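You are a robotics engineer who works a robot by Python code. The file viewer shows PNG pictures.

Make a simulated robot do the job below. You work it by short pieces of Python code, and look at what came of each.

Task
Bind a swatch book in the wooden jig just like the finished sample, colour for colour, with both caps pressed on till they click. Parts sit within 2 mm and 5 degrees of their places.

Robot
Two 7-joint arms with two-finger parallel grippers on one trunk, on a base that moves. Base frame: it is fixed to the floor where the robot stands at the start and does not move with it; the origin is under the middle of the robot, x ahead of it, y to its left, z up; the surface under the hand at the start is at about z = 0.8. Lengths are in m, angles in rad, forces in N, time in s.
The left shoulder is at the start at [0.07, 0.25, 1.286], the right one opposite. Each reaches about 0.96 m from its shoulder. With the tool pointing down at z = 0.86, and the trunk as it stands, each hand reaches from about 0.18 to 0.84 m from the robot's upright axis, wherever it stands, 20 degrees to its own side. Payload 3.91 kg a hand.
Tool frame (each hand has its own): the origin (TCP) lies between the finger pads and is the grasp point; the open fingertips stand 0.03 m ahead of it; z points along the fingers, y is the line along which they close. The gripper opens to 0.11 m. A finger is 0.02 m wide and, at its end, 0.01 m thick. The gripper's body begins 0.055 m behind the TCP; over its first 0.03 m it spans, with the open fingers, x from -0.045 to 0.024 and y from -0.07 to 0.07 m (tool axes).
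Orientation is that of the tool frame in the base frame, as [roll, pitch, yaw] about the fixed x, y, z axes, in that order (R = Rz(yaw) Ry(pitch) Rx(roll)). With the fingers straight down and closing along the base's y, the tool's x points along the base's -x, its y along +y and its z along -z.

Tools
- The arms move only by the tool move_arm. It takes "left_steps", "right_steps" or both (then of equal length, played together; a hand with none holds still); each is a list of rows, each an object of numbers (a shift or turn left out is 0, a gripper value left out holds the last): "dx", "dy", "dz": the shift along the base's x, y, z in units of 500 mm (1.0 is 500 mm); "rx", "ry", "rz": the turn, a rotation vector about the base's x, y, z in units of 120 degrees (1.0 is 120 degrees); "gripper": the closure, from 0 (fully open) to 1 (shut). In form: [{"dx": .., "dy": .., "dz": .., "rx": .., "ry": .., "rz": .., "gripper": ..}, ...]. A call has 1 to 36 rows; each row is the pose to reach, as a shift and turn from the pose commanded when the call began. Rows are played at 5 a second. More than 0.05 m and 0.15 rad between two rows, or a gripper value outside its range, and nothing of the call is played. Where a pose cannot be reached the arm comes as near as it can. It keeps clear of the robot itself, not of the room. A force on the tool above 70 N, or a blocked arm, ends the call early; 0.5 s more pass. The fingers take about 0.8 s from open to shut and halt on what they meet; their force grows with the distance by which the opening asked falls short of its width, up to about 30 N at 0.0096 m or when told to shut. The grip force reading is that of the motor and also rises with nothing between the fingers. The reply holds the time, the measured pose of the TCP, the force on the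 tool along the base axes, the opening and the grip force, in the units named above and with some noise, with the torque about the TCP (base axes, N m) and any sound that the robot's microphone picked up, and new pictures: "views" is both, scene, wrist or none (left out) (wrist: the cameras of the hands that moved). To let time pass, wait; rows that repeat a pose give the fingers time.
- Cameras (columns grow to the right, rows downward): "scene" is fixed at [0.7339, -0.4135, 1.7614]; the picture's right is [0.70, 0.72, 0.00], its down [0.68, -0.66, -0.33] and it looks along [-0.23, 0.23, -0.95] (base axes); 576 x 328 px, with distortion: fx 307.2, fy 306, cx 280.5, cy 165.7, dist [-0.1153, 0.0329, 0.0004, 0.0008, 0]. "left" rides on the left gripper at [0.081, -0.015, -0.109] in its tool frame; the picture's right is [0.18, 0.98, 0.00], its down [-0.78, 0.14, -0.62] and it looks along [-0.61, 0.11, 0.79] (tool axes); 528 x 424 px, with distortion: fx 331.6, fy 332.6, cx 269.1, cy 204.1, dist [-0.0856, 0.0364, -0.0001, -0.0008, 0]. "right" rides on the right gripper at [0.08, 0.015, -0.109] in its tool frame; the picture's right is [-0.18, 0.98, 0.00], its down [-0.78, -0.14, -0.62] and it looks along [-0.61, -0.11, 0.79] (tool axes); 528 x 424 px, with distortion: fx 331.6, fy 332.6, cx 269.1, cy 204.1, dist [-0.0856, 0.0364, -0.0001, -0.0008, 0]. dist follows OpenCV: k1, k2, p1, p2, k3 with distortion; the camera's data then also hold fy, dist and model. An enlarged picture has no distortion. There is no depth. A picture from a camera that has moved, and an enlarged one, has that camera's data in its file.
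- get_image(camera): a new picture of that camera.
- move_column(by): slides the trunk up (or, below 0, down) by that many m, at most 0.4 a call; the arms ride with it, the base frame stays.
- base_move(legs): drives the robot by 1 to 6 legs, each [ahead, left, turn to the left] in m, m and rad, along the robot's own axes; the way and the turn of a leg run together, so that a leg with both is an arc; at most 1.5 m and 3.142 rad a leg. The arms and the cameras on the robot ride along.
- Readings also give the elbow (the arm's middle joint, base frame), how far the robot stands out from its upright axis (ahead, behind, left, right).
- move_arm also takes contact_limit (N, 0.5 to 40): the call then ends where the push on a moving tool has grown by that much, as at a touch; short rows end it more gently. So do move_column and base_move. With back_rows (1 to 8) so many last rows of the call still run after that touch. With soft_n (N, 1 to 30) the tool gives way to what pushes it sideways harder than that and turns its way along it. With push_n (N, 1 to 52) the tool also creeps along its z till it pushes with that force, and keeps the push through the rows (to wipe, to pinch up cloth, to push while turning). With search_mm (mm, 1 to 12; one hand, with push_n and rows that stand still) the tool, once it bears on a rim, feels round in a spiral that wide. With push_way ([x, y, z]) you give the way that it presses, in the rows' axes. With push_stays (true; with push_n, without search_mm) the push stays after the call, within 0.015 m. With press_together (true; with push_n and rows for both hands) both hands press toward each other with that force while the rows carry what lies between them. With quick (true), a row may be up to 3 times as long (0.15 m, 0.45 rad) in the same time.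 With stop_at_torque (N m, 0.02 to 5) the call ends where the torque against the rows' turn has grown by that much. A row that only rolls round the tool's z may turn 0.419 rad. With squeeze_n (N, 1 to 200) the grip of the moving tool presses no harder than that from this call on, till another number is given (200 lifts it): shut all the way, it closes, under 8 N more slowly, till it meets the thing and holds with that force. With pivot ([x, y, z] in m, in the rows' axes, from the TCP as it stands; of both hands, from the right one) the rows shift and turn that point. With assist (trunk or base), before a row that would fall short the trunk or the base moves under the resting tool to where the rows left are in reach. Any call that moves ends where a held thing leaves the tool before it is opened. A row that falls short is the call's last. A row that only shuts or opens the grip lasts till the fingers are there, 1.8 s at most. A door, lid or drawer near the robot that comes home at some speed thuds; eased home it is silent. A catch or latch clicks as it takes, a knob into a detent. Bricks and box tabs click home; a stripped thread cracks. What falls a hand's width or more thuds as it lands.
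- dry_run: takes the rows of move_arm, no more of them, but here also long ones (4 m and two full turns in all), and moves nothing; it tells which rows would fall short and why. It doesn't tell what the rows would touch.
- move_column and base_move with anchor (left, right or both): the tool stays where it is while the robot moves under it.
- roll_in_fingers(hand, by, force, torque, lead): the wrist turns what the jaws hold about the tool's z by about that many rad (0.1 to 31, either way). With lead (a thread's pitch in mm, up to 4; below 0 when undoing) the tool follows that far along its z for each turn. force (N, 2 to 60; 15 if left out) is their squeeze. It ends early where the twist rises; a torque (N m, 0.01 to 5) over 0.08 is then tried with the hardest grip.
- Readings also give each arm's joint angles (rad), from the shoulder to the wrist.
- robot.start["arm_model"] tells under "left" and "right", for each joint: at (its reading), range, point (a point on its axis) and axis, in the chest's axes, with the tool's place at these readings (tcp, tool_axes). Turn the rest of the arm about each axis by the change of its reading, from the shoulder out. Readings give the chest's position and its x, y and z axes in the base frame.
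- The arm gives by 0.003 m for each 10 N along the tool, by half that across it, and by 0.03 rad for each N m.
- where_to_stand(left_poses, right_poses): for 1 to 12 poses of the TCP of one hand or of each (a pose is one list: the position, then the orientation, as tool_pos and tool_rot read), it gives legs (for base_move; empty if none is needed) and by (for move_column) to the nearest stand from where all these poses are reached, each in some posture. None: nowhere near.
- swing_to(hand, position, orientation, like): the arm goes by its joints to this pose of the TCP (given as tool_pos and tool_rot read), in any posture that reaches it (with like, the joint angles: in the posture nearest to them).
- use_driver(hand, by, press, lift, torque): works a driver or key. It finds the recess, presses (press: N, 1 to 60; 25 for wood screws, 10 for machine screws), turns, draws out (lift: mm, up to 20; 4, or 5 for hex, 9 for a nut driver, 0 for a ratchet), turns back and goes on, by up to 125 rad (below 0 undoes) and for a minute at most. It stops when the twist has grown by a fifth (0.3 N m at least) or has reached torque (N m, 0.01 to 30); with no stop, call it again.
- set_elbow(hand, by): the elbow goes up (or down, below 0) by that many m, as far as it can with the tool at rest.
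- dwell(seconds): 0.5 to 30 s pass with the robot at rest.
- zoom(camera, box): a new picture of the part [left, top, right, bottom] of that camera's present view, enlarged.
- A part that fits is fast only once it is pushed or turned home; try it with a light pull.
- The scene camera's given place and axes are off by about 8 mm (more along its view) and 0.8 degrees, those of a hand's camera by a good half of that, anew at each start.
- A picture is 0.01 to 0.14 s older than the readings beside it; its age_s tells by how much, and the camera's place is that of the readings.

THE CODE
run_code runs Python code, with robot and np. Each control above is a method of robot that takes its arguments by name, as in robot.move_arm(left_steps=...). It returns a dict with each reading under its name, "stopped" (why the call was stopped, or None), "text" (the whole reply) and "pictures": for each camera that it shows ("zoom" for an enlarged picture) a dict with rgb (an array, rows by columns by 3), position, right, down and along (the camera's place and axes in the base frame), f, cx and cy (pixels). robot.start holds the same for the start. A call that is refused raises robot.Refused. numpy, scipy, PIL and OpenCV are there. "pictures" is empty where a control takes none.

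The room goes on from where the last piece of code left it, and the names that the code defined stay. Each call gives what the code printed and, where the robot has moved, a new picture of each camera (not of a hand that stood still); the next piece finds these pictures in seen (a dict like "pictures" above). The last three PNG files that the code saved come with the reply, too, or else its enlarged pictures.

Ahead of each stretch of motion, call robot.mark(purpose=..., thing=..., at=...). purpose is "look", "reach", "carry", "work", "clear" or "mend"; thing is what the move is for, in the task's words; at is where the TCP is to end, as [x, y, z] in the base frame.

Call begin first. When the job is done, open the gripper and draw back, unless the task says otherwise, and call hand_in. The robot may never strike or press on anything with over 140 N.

Request:
begin()

```text
The code runs in /workdir/runs/start0.
time: 0.0
left_tool_pos: [0.5525, -0.0384, 1.0613]
left_tool_rot: [3.139, -0.001, -3.141]
left_contact_force: [0.4, -0.8, 0.4]
left_ft_torque: [-0.02, 0.02, 0.02]
left_width: 0.1101
left_finger_force: 0.0
left_joint angles: [1.452, 0.237, -1.508, 1.628, -1.686, 1.611, -1.756]
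left_elbow: [0.4612, 0.3209, 1.2386]
right_tool_pos: [0.3696, -0.4443, 1.1476]
right_tool_rot: [3.141, -0.001, -3.141]
right_contact_force: [0.0, -1.3, 0.1]
right_ft_torque: [-0.01, 0.01, -0.03]
right_width: 0.11
right_finger_force: 0.1
right_joint angles: [0.003, 2.372, -0.335, 2.286, 2.108, -0.874, 0.374]
right_elbow: [0.0867, -0.5312, 1.5681]
trunk travel left (down, up): [-0.721, 0.219]
robot x, y, heading: [-0.0026, 0.0018, -0.004]
stands out: [0.598, 0.29, 0.386, 0.618]
chest position: [0.004, -0.0024, 1.2858]
chest axes: [[1.0, 0.0, -0.0032], [0.0, 1.0, 0.0014], [0.0032, -0.0014, 1.0]]
at 0 s; pictures: scene, right, left
```

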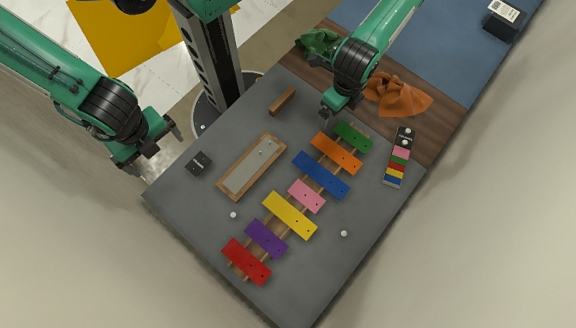

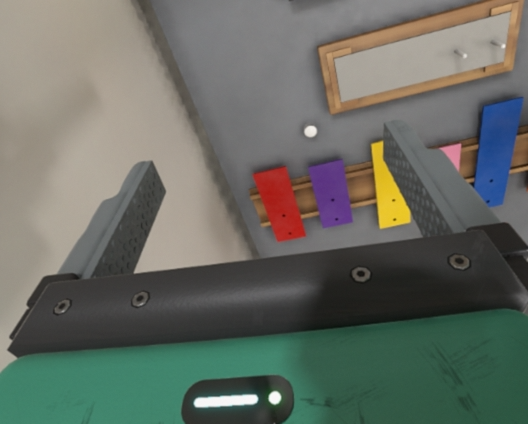

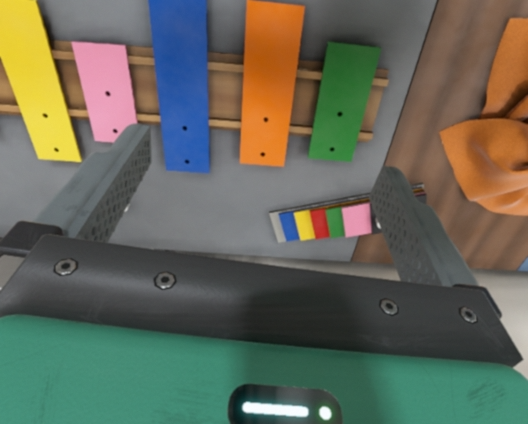

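```python
from PIL import Image
import cv2
print(robot.start.keys())
for k,p in robot.start['pictures'].items():
    print(k,{a:b for a,b in p.items() if a!='rgb'})
def save(p,name):
    Image.fromarray(np.asarray(p['rgb']).astype(np.uint8)).save(name)
z1=robot.zoom(camera='scene',box=[170,80,440,300])['pictures']['zoom'];print(z1['rgb'].shape,{a:b for a,b in z1.items() if a!='rgb'})
z2=robot.zoom(camera='scene',box=[360,115,440,195])['pictures']['zoom']
z3=robot.zoom(camera='scene',box=[205,120,300,210])['pictures']['zoom']
save(z1,'a.png');save(z2,'b.png');save(z3,'c.png')
```

```text
dict_keys(['stopped', 'text', 'time', 'left_tool_pos', 'left_tool_rot', 'left_contact_force', 'left_ft_torque', 'left_width', 'left_finger_force', 'left_joint angles', 'left_elbow', 'right_tool_pos', 'right_tool_rot', 'right_contact_force', 'right_ft_torque', 'right_width', 'right_finger_force', 'right_joint angles', 'right_elbow', 'trunk travel left (down, up)', 'robot x, y, heading', 'stands out', 'chest position', 'chest axes', 'pictures', 'arm_model'])
scene {'position': array([ 0.7339, -0.4135,  1.7614]), 'right': array([0.6957, 0.7183, 0.    ]), 'down': array([ 0.6792, -0.6579, -0.3253]), 'along': array([-0.2336,  0.2263, -0.9456]), 'f': 307.2, 'cx': 280.5, 'cy': 165.7, 'fy': 306.0, 'dist': array([-0.1153,  0.0329,  0.0004,  0.0008,  0.    ]), 'model': 'radial', 'age_s': 0.121}
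right {'position': array([ 0.2887, -0.4307,  1.256 ]), 'right': array([0.1779, 0.9841, 0.001 ]), 'down': array([ 0.7774, -0.1412,  0.613 ]), 'along': array([ 0.6033, -0.1082, -0.7901]), 'f': 331.6, 'cx': 269.1, 'cy': 204.1, 'fy': 332.6, 'dist': array([-0.0856,  0.0364, -0.0001, -0.0008,  0.    ]), 'model': 'radial', 'age_s': 0.038}
left {'position': array([ 0.4724, -0.0519,  1.1704]), 'right': array([-1.788e-01,  9.839e-01,  9.000e-04]), 'down': array([0.7755, 0.1404, 0.6155]), 'along': array([ 0.6054,  0.1108, -0.7882]), 'f': 331.6, 'cx': 269.1, 'cy': 204.1, 'fy': 332.6, 'dist': array([-0.0856,  0.0364, -0.0001, -0.0008,  0.    ]), 'model': 'radial', 'age_s': 0.042}
(326, 576, 3) {'position': array([ 0.7339, -0.4135,  1.7614]), 'right': array([0.6957, 0.7183, 0.    ]), 'down': array([ 0.6792, -0.6579, -0.3253]), 'along': array([-0.2336,  0.2263, -0.9456]), 'f': 433.8, 'cx': 250.5, 'cy': 126.2, 'age_s': 0.121}
at 0 s; pictures: a.png, b.png, c.png
```

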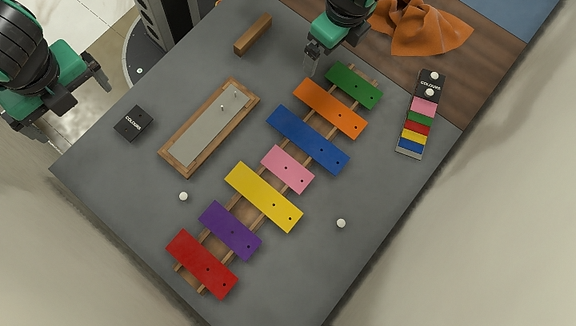

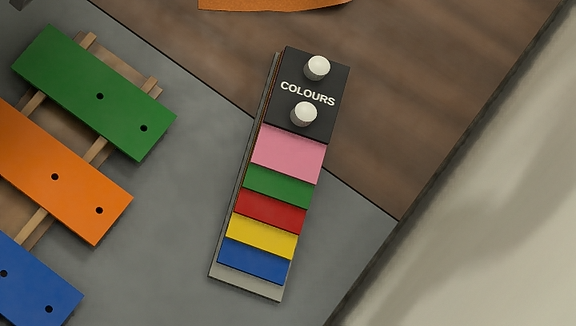

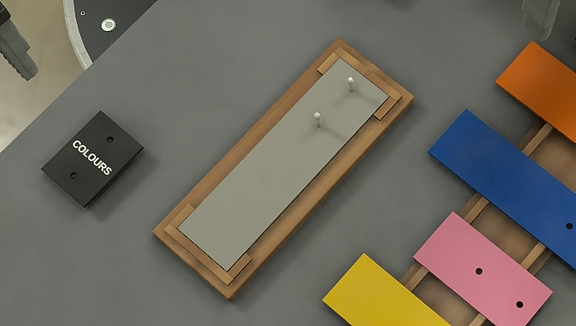

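```python
def Z(cam,box,name=None,up=1):
    p=robot.zoom(camera=cam,box=box)['pictures']['zoom']
    if name:
        im=Image.fromarray(np.asarray(p['rgb']).astype(np.uint8))
        if up!=1: im=im.resize((int(im.width*up),int(im.height*up)),Image.LANCZOS)
        im.save(name)
    return p
a=Z('scene',[375,120,425,160],'a.png',2)
b=Z('left',[260,160,440,260],'b.png',2)
c=Z('scene',[175,140,225,185],'c.png',2)
```

```text
at 0 s; pictures: a.png, b.png, c.png
```

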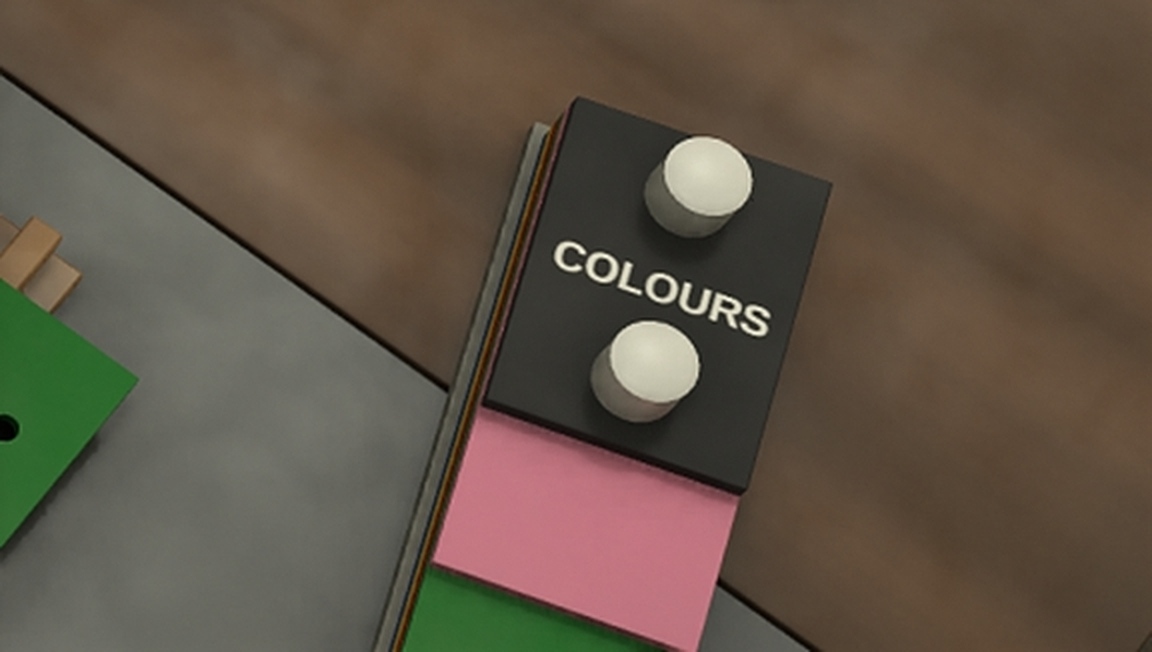

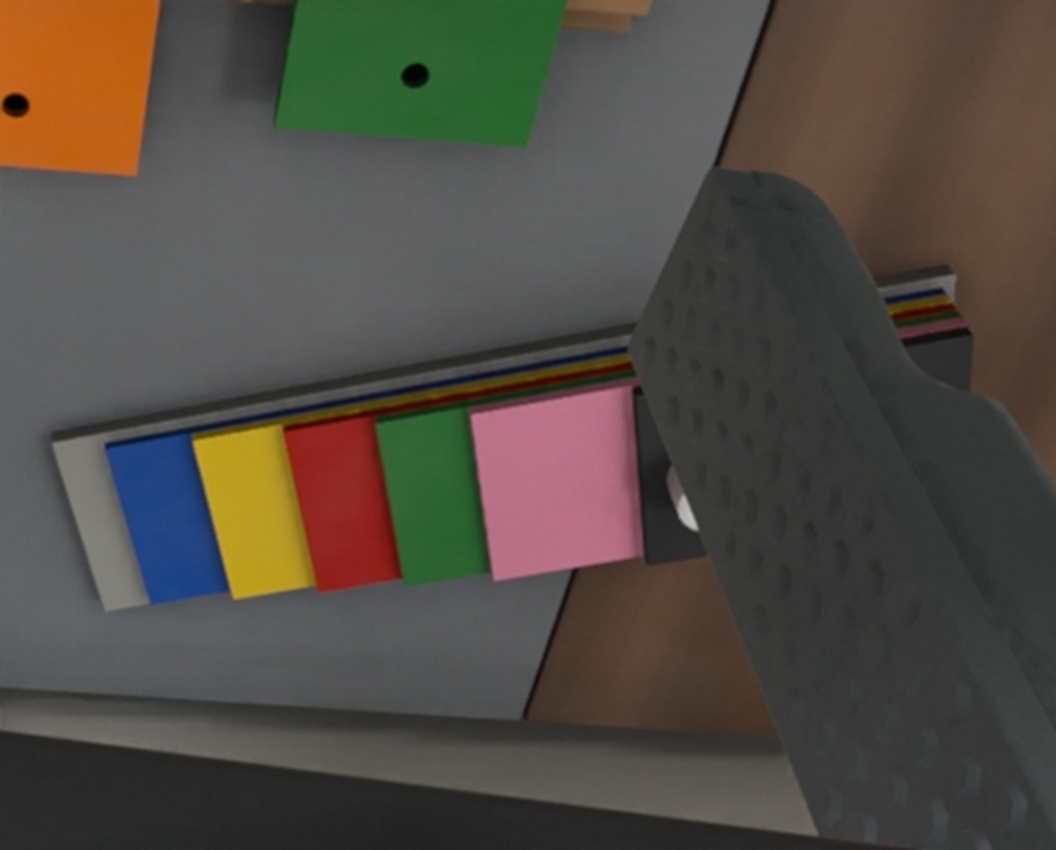

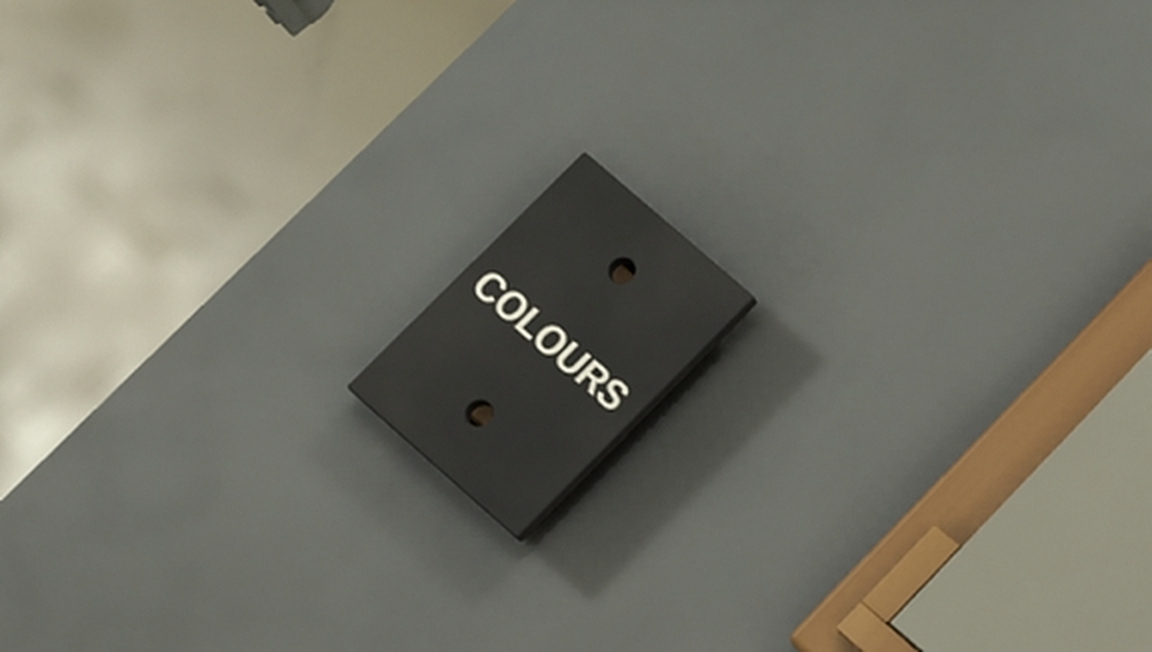

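```python
S={}
S['posts']=Z('scene',[240,128,290,168],'a.png',2)
S['rposts']=Z('right',[440,0,528,90],'b.png',2)
S['cap1']=Z('scene',[210,185,270,235],'c.png',2)
for k in S: print(k,S[k]['rgb'].shape,S[k]['f'],S[k]['cx'],S[k]['cy'])
```

```text
posts (326, 576, 3) 2487.6 414.1 307.8
rposts (425, 528, 3) 1449.2 -718.2 936.9
cap1 (326, 576, 3) 1967.0 550.1 -124.5
at 0 s; pictures: a.png, b.png, c.png
```

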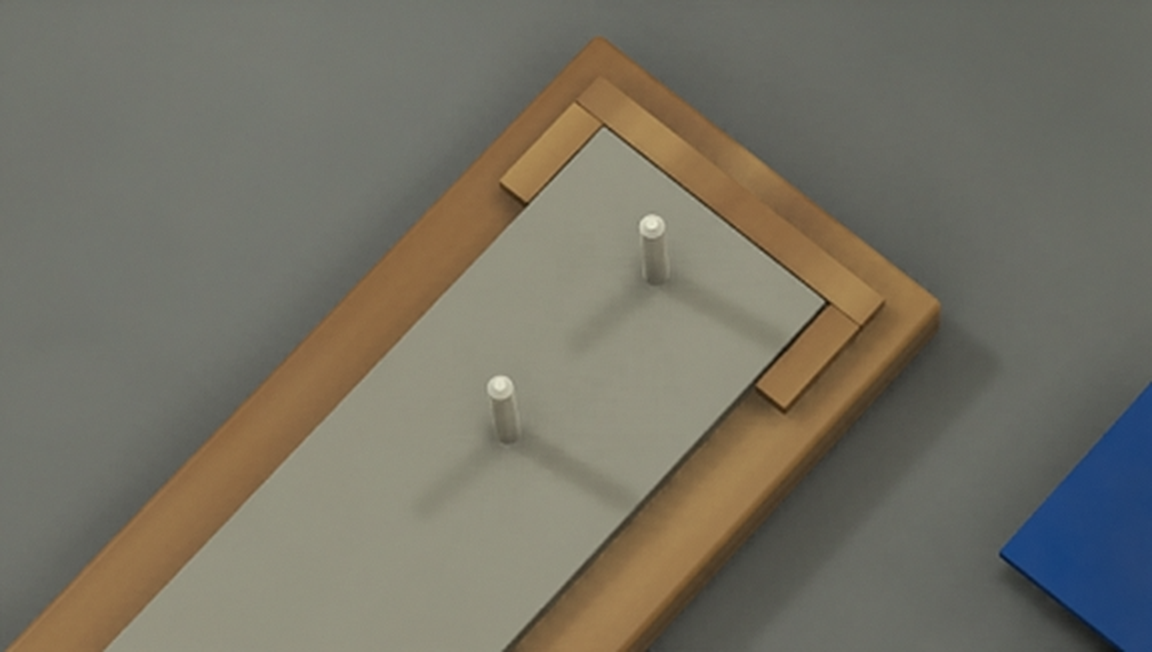

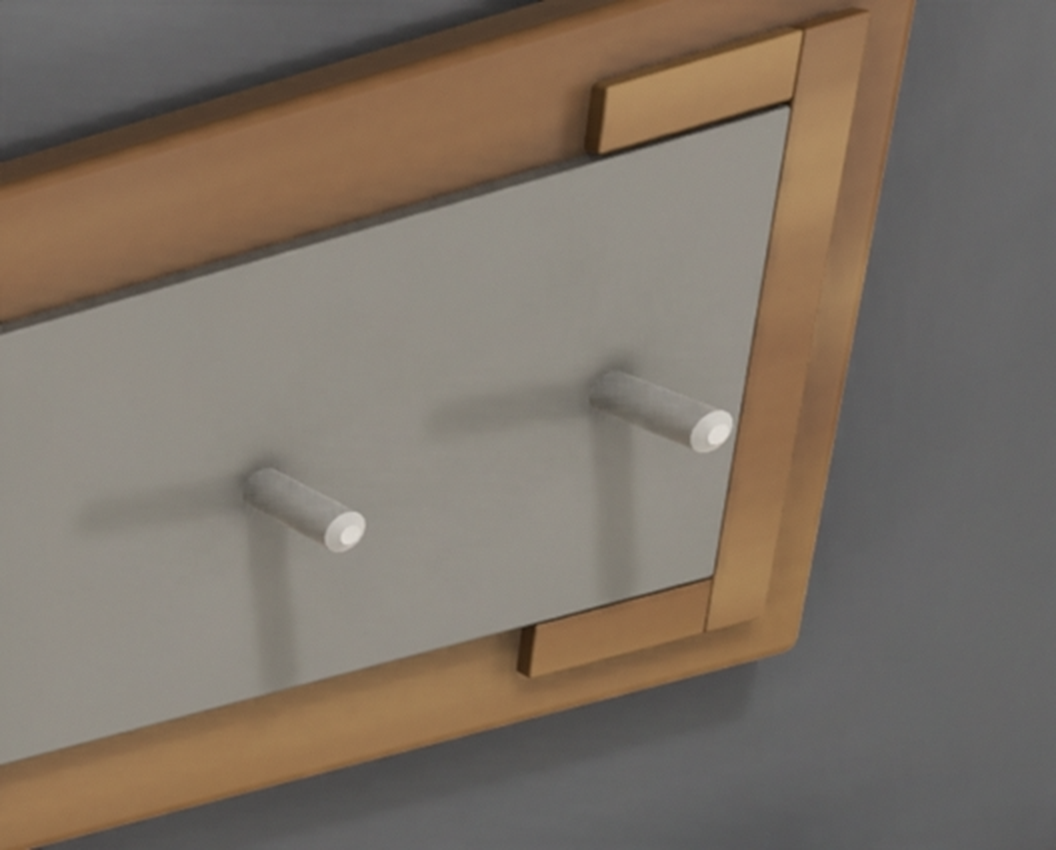

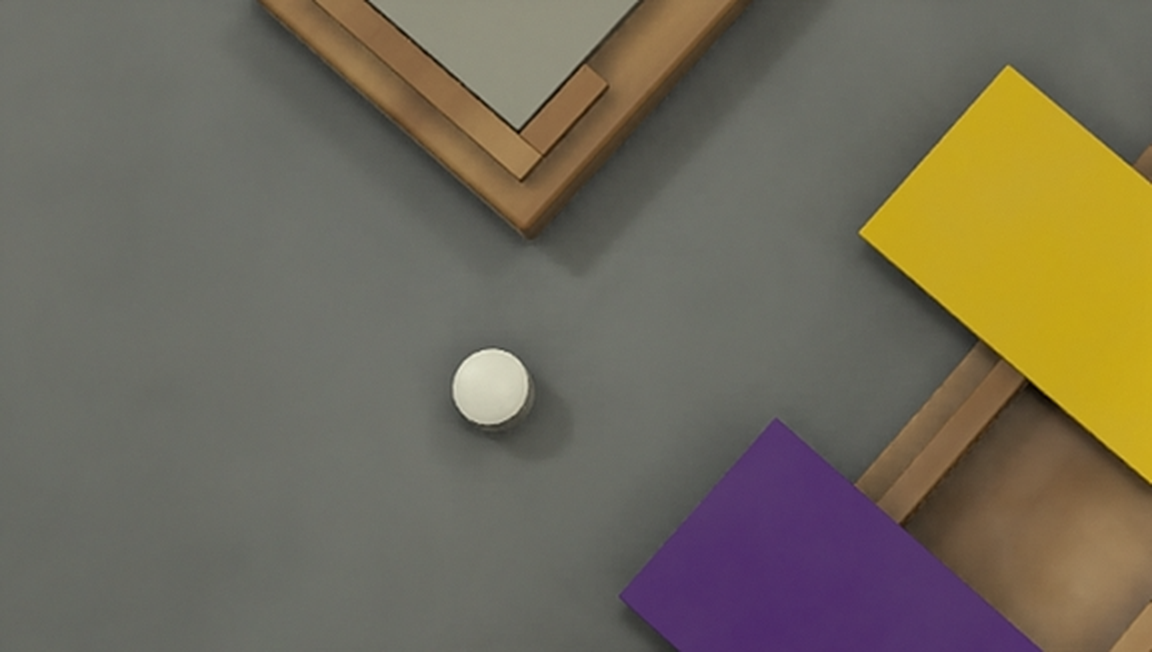

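```python
S['rack1']=Z('scene',[210,225,300,290],'a.png',2)
S['block']=Z('scene',[255,80,345,130],'b.png',2)
S['rrack']=Z('right',[235,110,405,250],'c.png',2)
for k in S: print(k,S[k]['rgb'].shape,S[k]['f'],S[k]['cx'],S[k]['cy'])
```

```text
posts (326, 576, 3) 2487.6 414.1 307.8
rposts (425, 528, 3) 1449.2 -718.2 936.9
cap1 (326, 576, 3) 1967.0 550.1 -124.5
rack1 (326, 576, 3) 1471.9 413.7 -286.7
block (326, 576, 3) 1940.3 162.9 552.2
rrack (425, 528, 3) 991.0 107.8 286.0
at 0 s; pictures: a.png, b.png, c.png
```

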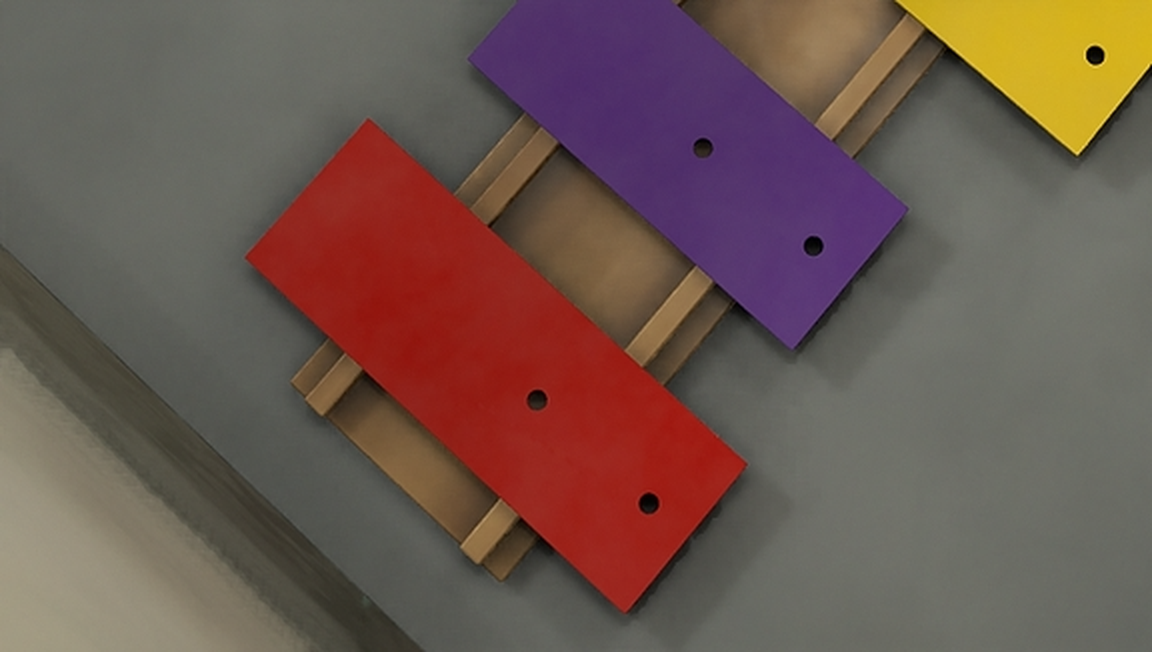

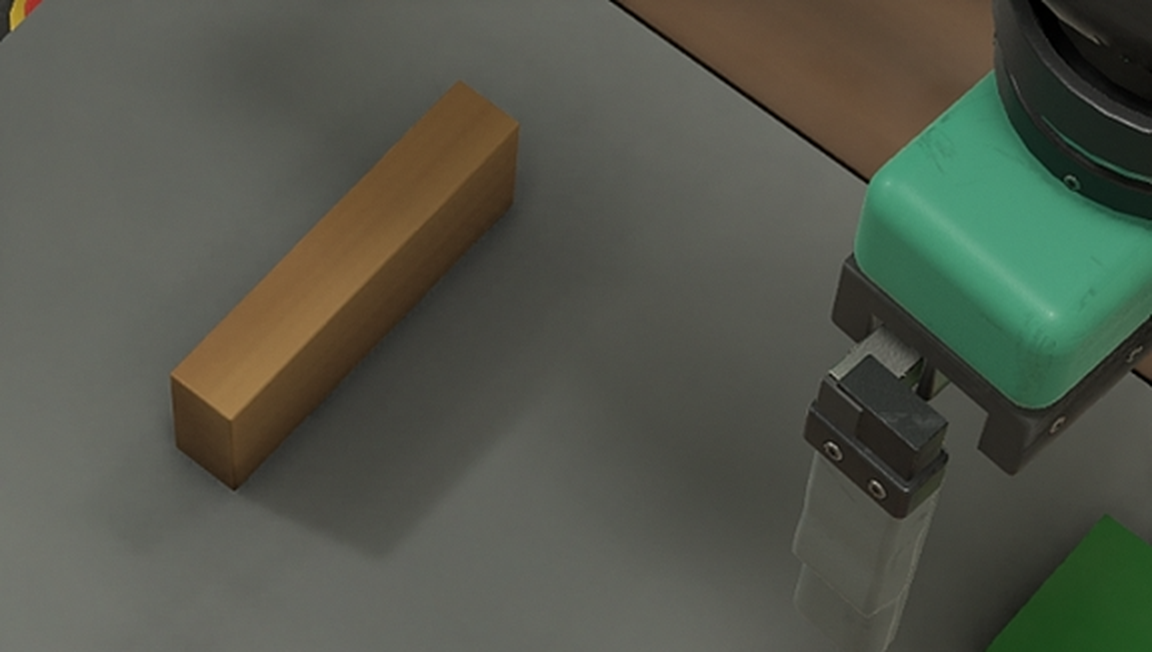

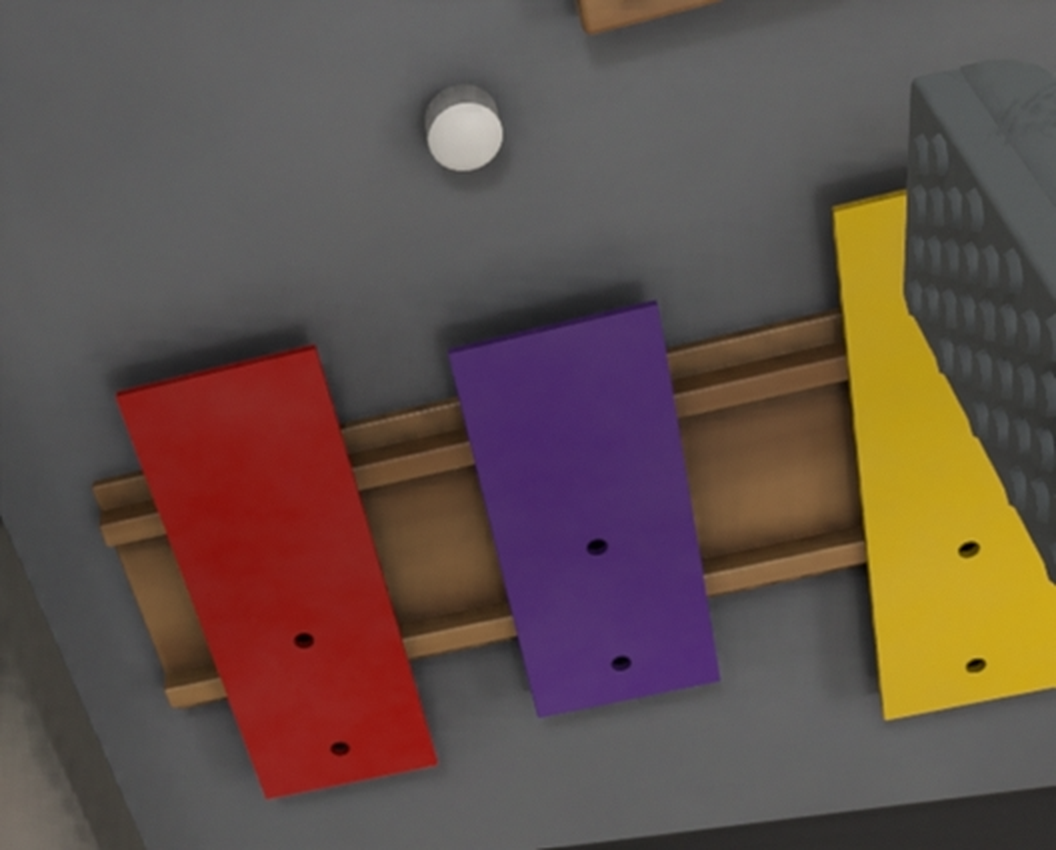

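```python
from scipy.spatial.transform import Rotation as Rot
from scipy.optimize import least_squares
np.set_printoptions(precision=4,suppress=True,linewidth=150)
def ray(p,u,v,up=1):
    u=(u+.5)/up-.5; v=(v+.5)/up-.5
    if 'dist' in p and p.get('dist') is not None:
        K=np.array([[p['f'],0,p['cx']],[0,p.get('fy',p['f']),p['cy']],[0,0,1]])
        x,y=cv2.undistortPoints(np.array([[[u,v]]],float),K,np.array(p['dist']))[0,0]
    else:
        x=(u-p['cx'])/p['f'];y=(v-p['cy'])/p['f']
    d=x*np.array(p['right'])+y*np.array(p['down'])+np.array(p['along'])
    return np.array(p['position']),d/np.linalg.norm(d)
def onz(p,u,v,z,up=1):
    o,d=ray(p,u,v,up);return o+d*(z-o[2])/d[2]
def tri(rs):
    A=np.zeros((3,3));b=np.zeros(3)
    for o,d in rs:
        M=np.eye(3)-np.outer(d,d);A+=M;b+=M@o
    x=np.linalg.solve(A,b)
    return x,[round(float(np.linalg.norm(np.cross(x-o,d))),4) for o,d in rs]
def proj(p,X):
    d=np.array(X)-p['position'];z=d@p['along']
    return np.array([p['cx']+p['f']*(d@p['right'])/z,p['cy']+p['f']*(d@p['down'])/z])
def T(n,*a):
    print(n,*tri([ray(S[k],u,v,2) for k,u,v in a]))
T('postA tip',('posts',652,224),('rposts',716,433))
T('postB tip',('posts',500,385),('rposts',349,534))
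T('postA base',('posts',656,273),('rposts',609,388))
T('postB base',('posts',507,432),('rposts',263,488))
T('grey c1',('posts',604,127),('rposts',789,105))
T('grey c2',('posts',825,302),('rposts',713,575))
T('red h1',('rack1',537,400),('rrack',304,640))
T('red h2',('rack1',649,503),('rrack',340,748))
T('red c1',('rack1',246,258),('rrack',118,395))
T('red c2',('rack1',368,118),('rrack',317,349))
T('red c3',('rack1',747,464),('rrack',437,764))
T('red c4',('rack1',625,612),('rrack',267,799))
T('pur h1',('rack1',703,148),('rrack',597,547))
T('pur h2',('rack1',813,246),('rrack',621,663))
T('cap1',('cap1',490,386),('rrack',465,135))
S['lrack']=Z('left',[0,0,400,190],'a.png',2)
S['rack2']=Z('scene',[280,115,380,200],'b.png',2)
S['rack3']=Z('scene',[250,175,360,245],'c.png',2)
```

```text
postA tip [ 0.4217 -0.1618  0.8359] [0.0027, 0.0027]
postB tip [ 0.426  -0.2079  0.8367] [0.0027, 0.0027]
postA base [ 0.4214 -0.1616  0.8096] [0.0027, 0.0027]
postB base [ 0.4259 -0.2079  0.8112] [0.0024, 0.0024]
grey c1 [ 0.3896 -0.1463  0.8091] [0.0026, 0.0026]
grey c2 [ 0.4502 -0.1407  0.8094] [0.0025, 0.0025]
red h1 [ 0.6631 -0.4707  0.8044] [0.0007, 0.0007]
red h2 [ 0.709  -0.4663  0.8034] [0.0008, 0.0008]
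red c1 [ 0.5685 -0.5073  0.8055] [0.0003, 0.0003]
red c2 [ 0.563  -0.452   0.8067] [0.0008, 0.0008]
red c3 [ 0.7217 -0.4373  0.8028] [0.001, 0.001]
red c4 [ 0.7266 -0.4924  0.8034] [0.0006, 0.0006]
pur h1 [ 0.6437 -0.3825  0.8046] [0.0014, 0.0014]
pur h2 [ 0.6895 -0.3781  0.8037] [0.0013, 0.0013]
cap1 [ 0.5111 -0.4065  0.8027] [0.0014, 0.0014]
at 0 s; pictures: a.png, b.png, c.png
```

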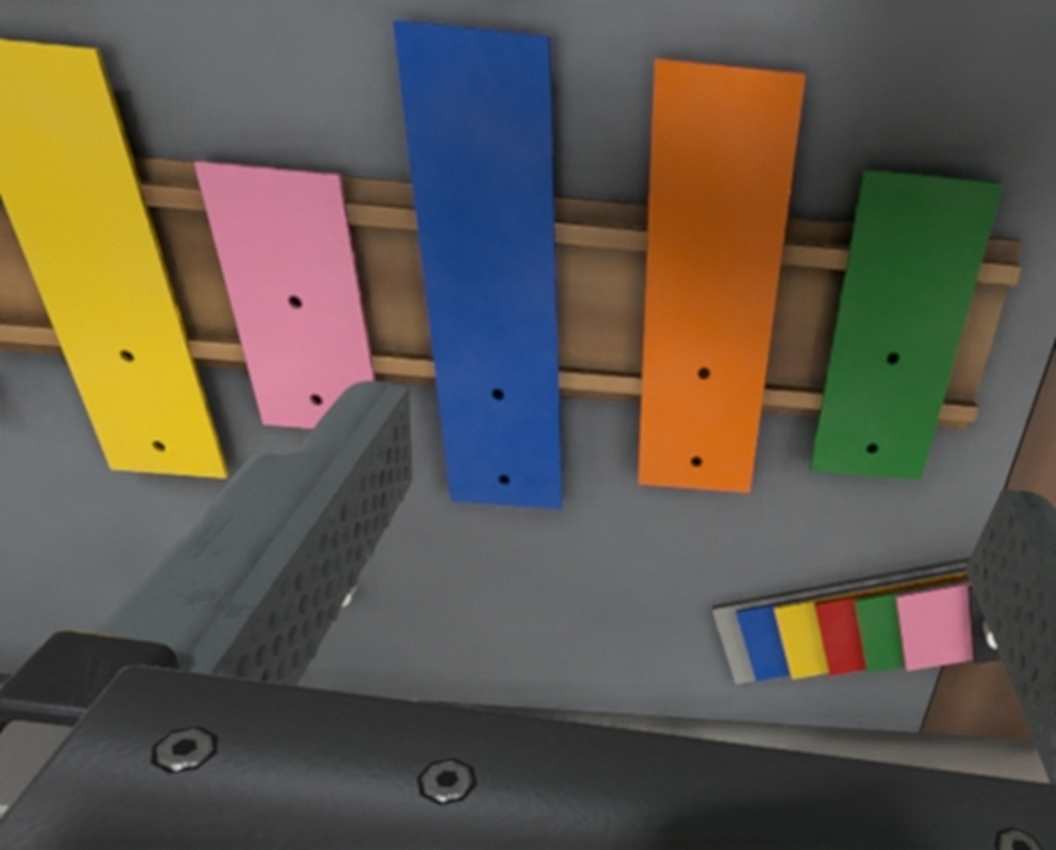

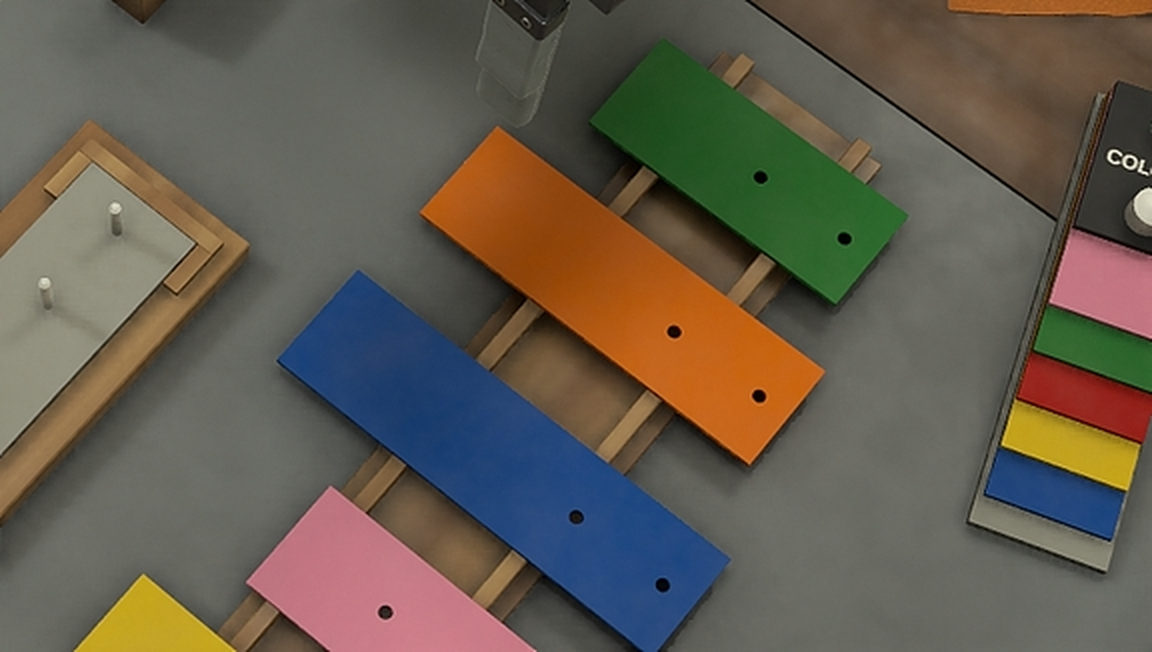

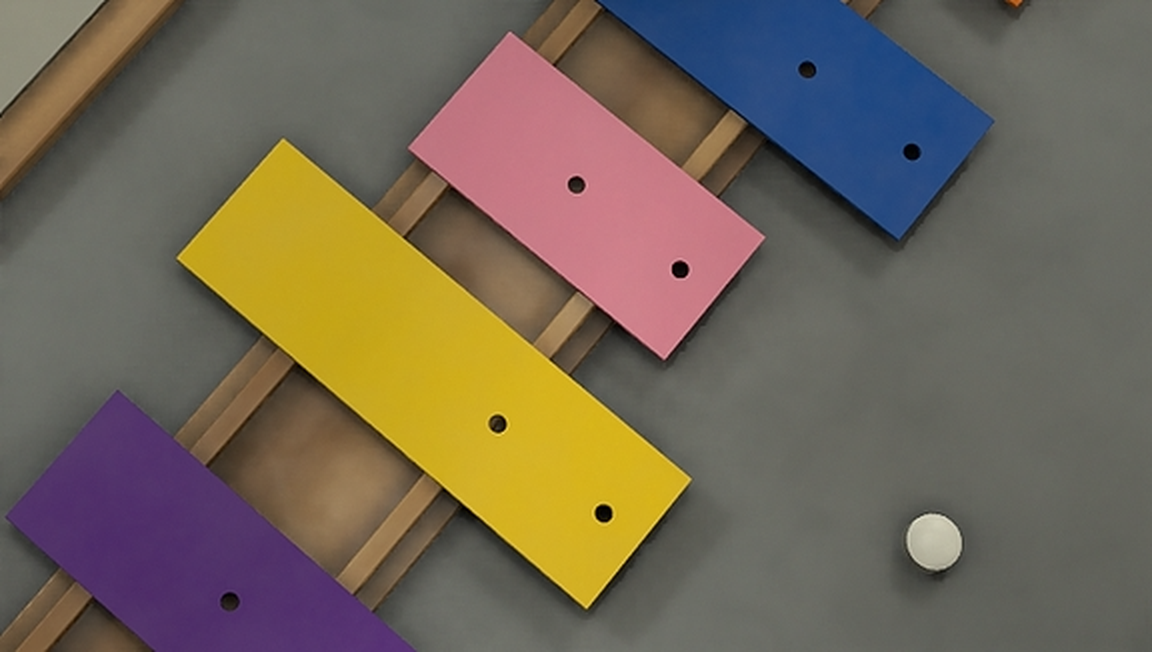

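```python
T('blue h1',('rack2',576,517),('lrack',498,394))
T('blue h2',('rack2',662,585),('lrack',504,479))
T('blue c1',('rack2',277,360),('lrack',395,22))
T('blue c2',('rack2',358,270),('lrack',549,37))
T('green h1',('rack2',760,177),('lrack',893,358))
T('green h2',('rack2',844,238),('lrack',872,448))
T('pink h1',('rack3',576,185),('lrack',295,301))
T('pink h2',('rack3',680,269),('lrack',316,399))
T('yel h1',('rack3',498,424),('lrack',127,355),('rrack',969,549))
T('yel h2',('rack3',603,513),('lrack',159,446),('rrack',976,664))
sc=robot.start['pictures']['scene']
print('cap2',onz(S['rack3'],934,541,0.805,2))
for uv in [(5,52),(60,105),(147,180)]: print('wall/floor',onz(sc,*uv,0))
for uv in [(141,197),(200,255),(275,326),(310,326),(425,168),(277,65)]: print('table',onz(sc,*uv,0.79))
for uv in [(622,270),(480,413),(584,152),(756,300),(519,537),(348,386)]: print('cover',onz(c,*uv,0.81,2))
print(robot.start['arm_model']['right'])
Z('scene',[0,20,300,328],'a.png',2);Z('scene',[280,0,576,328],'b.png',2);Z('right',[0,0,300,250],'c.png',2);
```

```text
blue h1 [ 0.6514 -0.1154  0.8212] [0.0026, 0.0026]
blue h2 [ 0.6963 -0.1114  0.8202] [0.003, 0.003]
blue c1 [ 0.5157 -0.1549  0.823 ] [0.0003, 0.0003]
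blue c2 [ 0.5108 -0.1016  0.8258] [0.001, 0.001]
green h1 [0.6025 0.0548 0.8239] [0.0038, 0.0038]
green h2 [0.6473 0.0597 0.8222] [0.0041, 0.0041]
pink h1 [ 0.6246 -0.2014  0.8194] [0.0018, 0.0018]
pink h2 [ 0.6694 -0.1973  0.8192] [0.0023, 0.0023]
yel h1 [ 0.663  -0.2795  0.8108] [0.0036, 0.0034, 0.0038]
yel h2 [ 0.7082 -0.2753  0.8106] [0.0037, 0.0038, 0.0042]
cap2 [ 0.7931 -0.198   0.805 ]
wall/floor [-1.8638 -0.8767  0.    ]
wall/floor [-1.093  -0.7831  0.    ]
wall/floor [-0.2018 -0.6417  0.    ]
table [ 0.2514 -0.5894  0.79  ]
table [ 0.5311 -0.5634  0.79  ]
table [ 0.8381 -0.537   0.79  ]
table [ 0.9092 -0.464   0.79  ]
table [0.8433 0.1679 0.79  ]
table [0.1907 0.0939 0.79  ]
cover [ 0.301  -0.3537  0.81  ]
cover [ 0.3054 -0.3993  0.81  ]
cover [ 0.272  -0.3414  0.81  ]
cover [ 0.3282 -0.3362  0.81  ]
cover [ 0.3348 -0.4116  0.81  ]
cover [ 0.2792 -0.4169  0.81  ]
{'at': [0.00436, 2.3712, -0.33423, 2.28656, 2.10853, -0.87389, 0.37298], 'range': [[-1.15192, 2.96706], [-0.40143, 2.56563], [-2.56563, 2.56563], [0.03491, 2.51327], [-2.86234, 2.86234], [-2.00713, 2.00713], [-3.00197, 3.00197]], 'point': [[0.0658, -0.1725, 0.0008], [0.0658, -0.2481, 0.0009], [0.0652, -0.3316, 0.0871], [0.0826, -0.531, 0.2839], [0.1799, -0.5116, 0.2163], [0.3605, -0.4416, 0.0557], [0.3608, -0.4417, 0.0007]], 'axis': [[0.0, -1.0, 0.0014], [-1.0, 0.0, -0.0076], [-0.0054, -0.6954, 0.7186], [0.3231, 0.6789, 0.6594], [0.7176, 0.2784, -0.6383], [0.3644, -0.9312, 0.0035], [0.0056, -0.0016, -1.0]], 'slides': [False, False, False, False, False, False, False], 'tcp': [0.3615, -0.4419, -0.1343], 'tool_axes': [[-1.0, 0.0, -0.0056], [0.0, 1.0, -0.0016], [0.0056, -0.0016, -1.0]]}
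at 0 s; pictures: a.png, b.png, c.png
```

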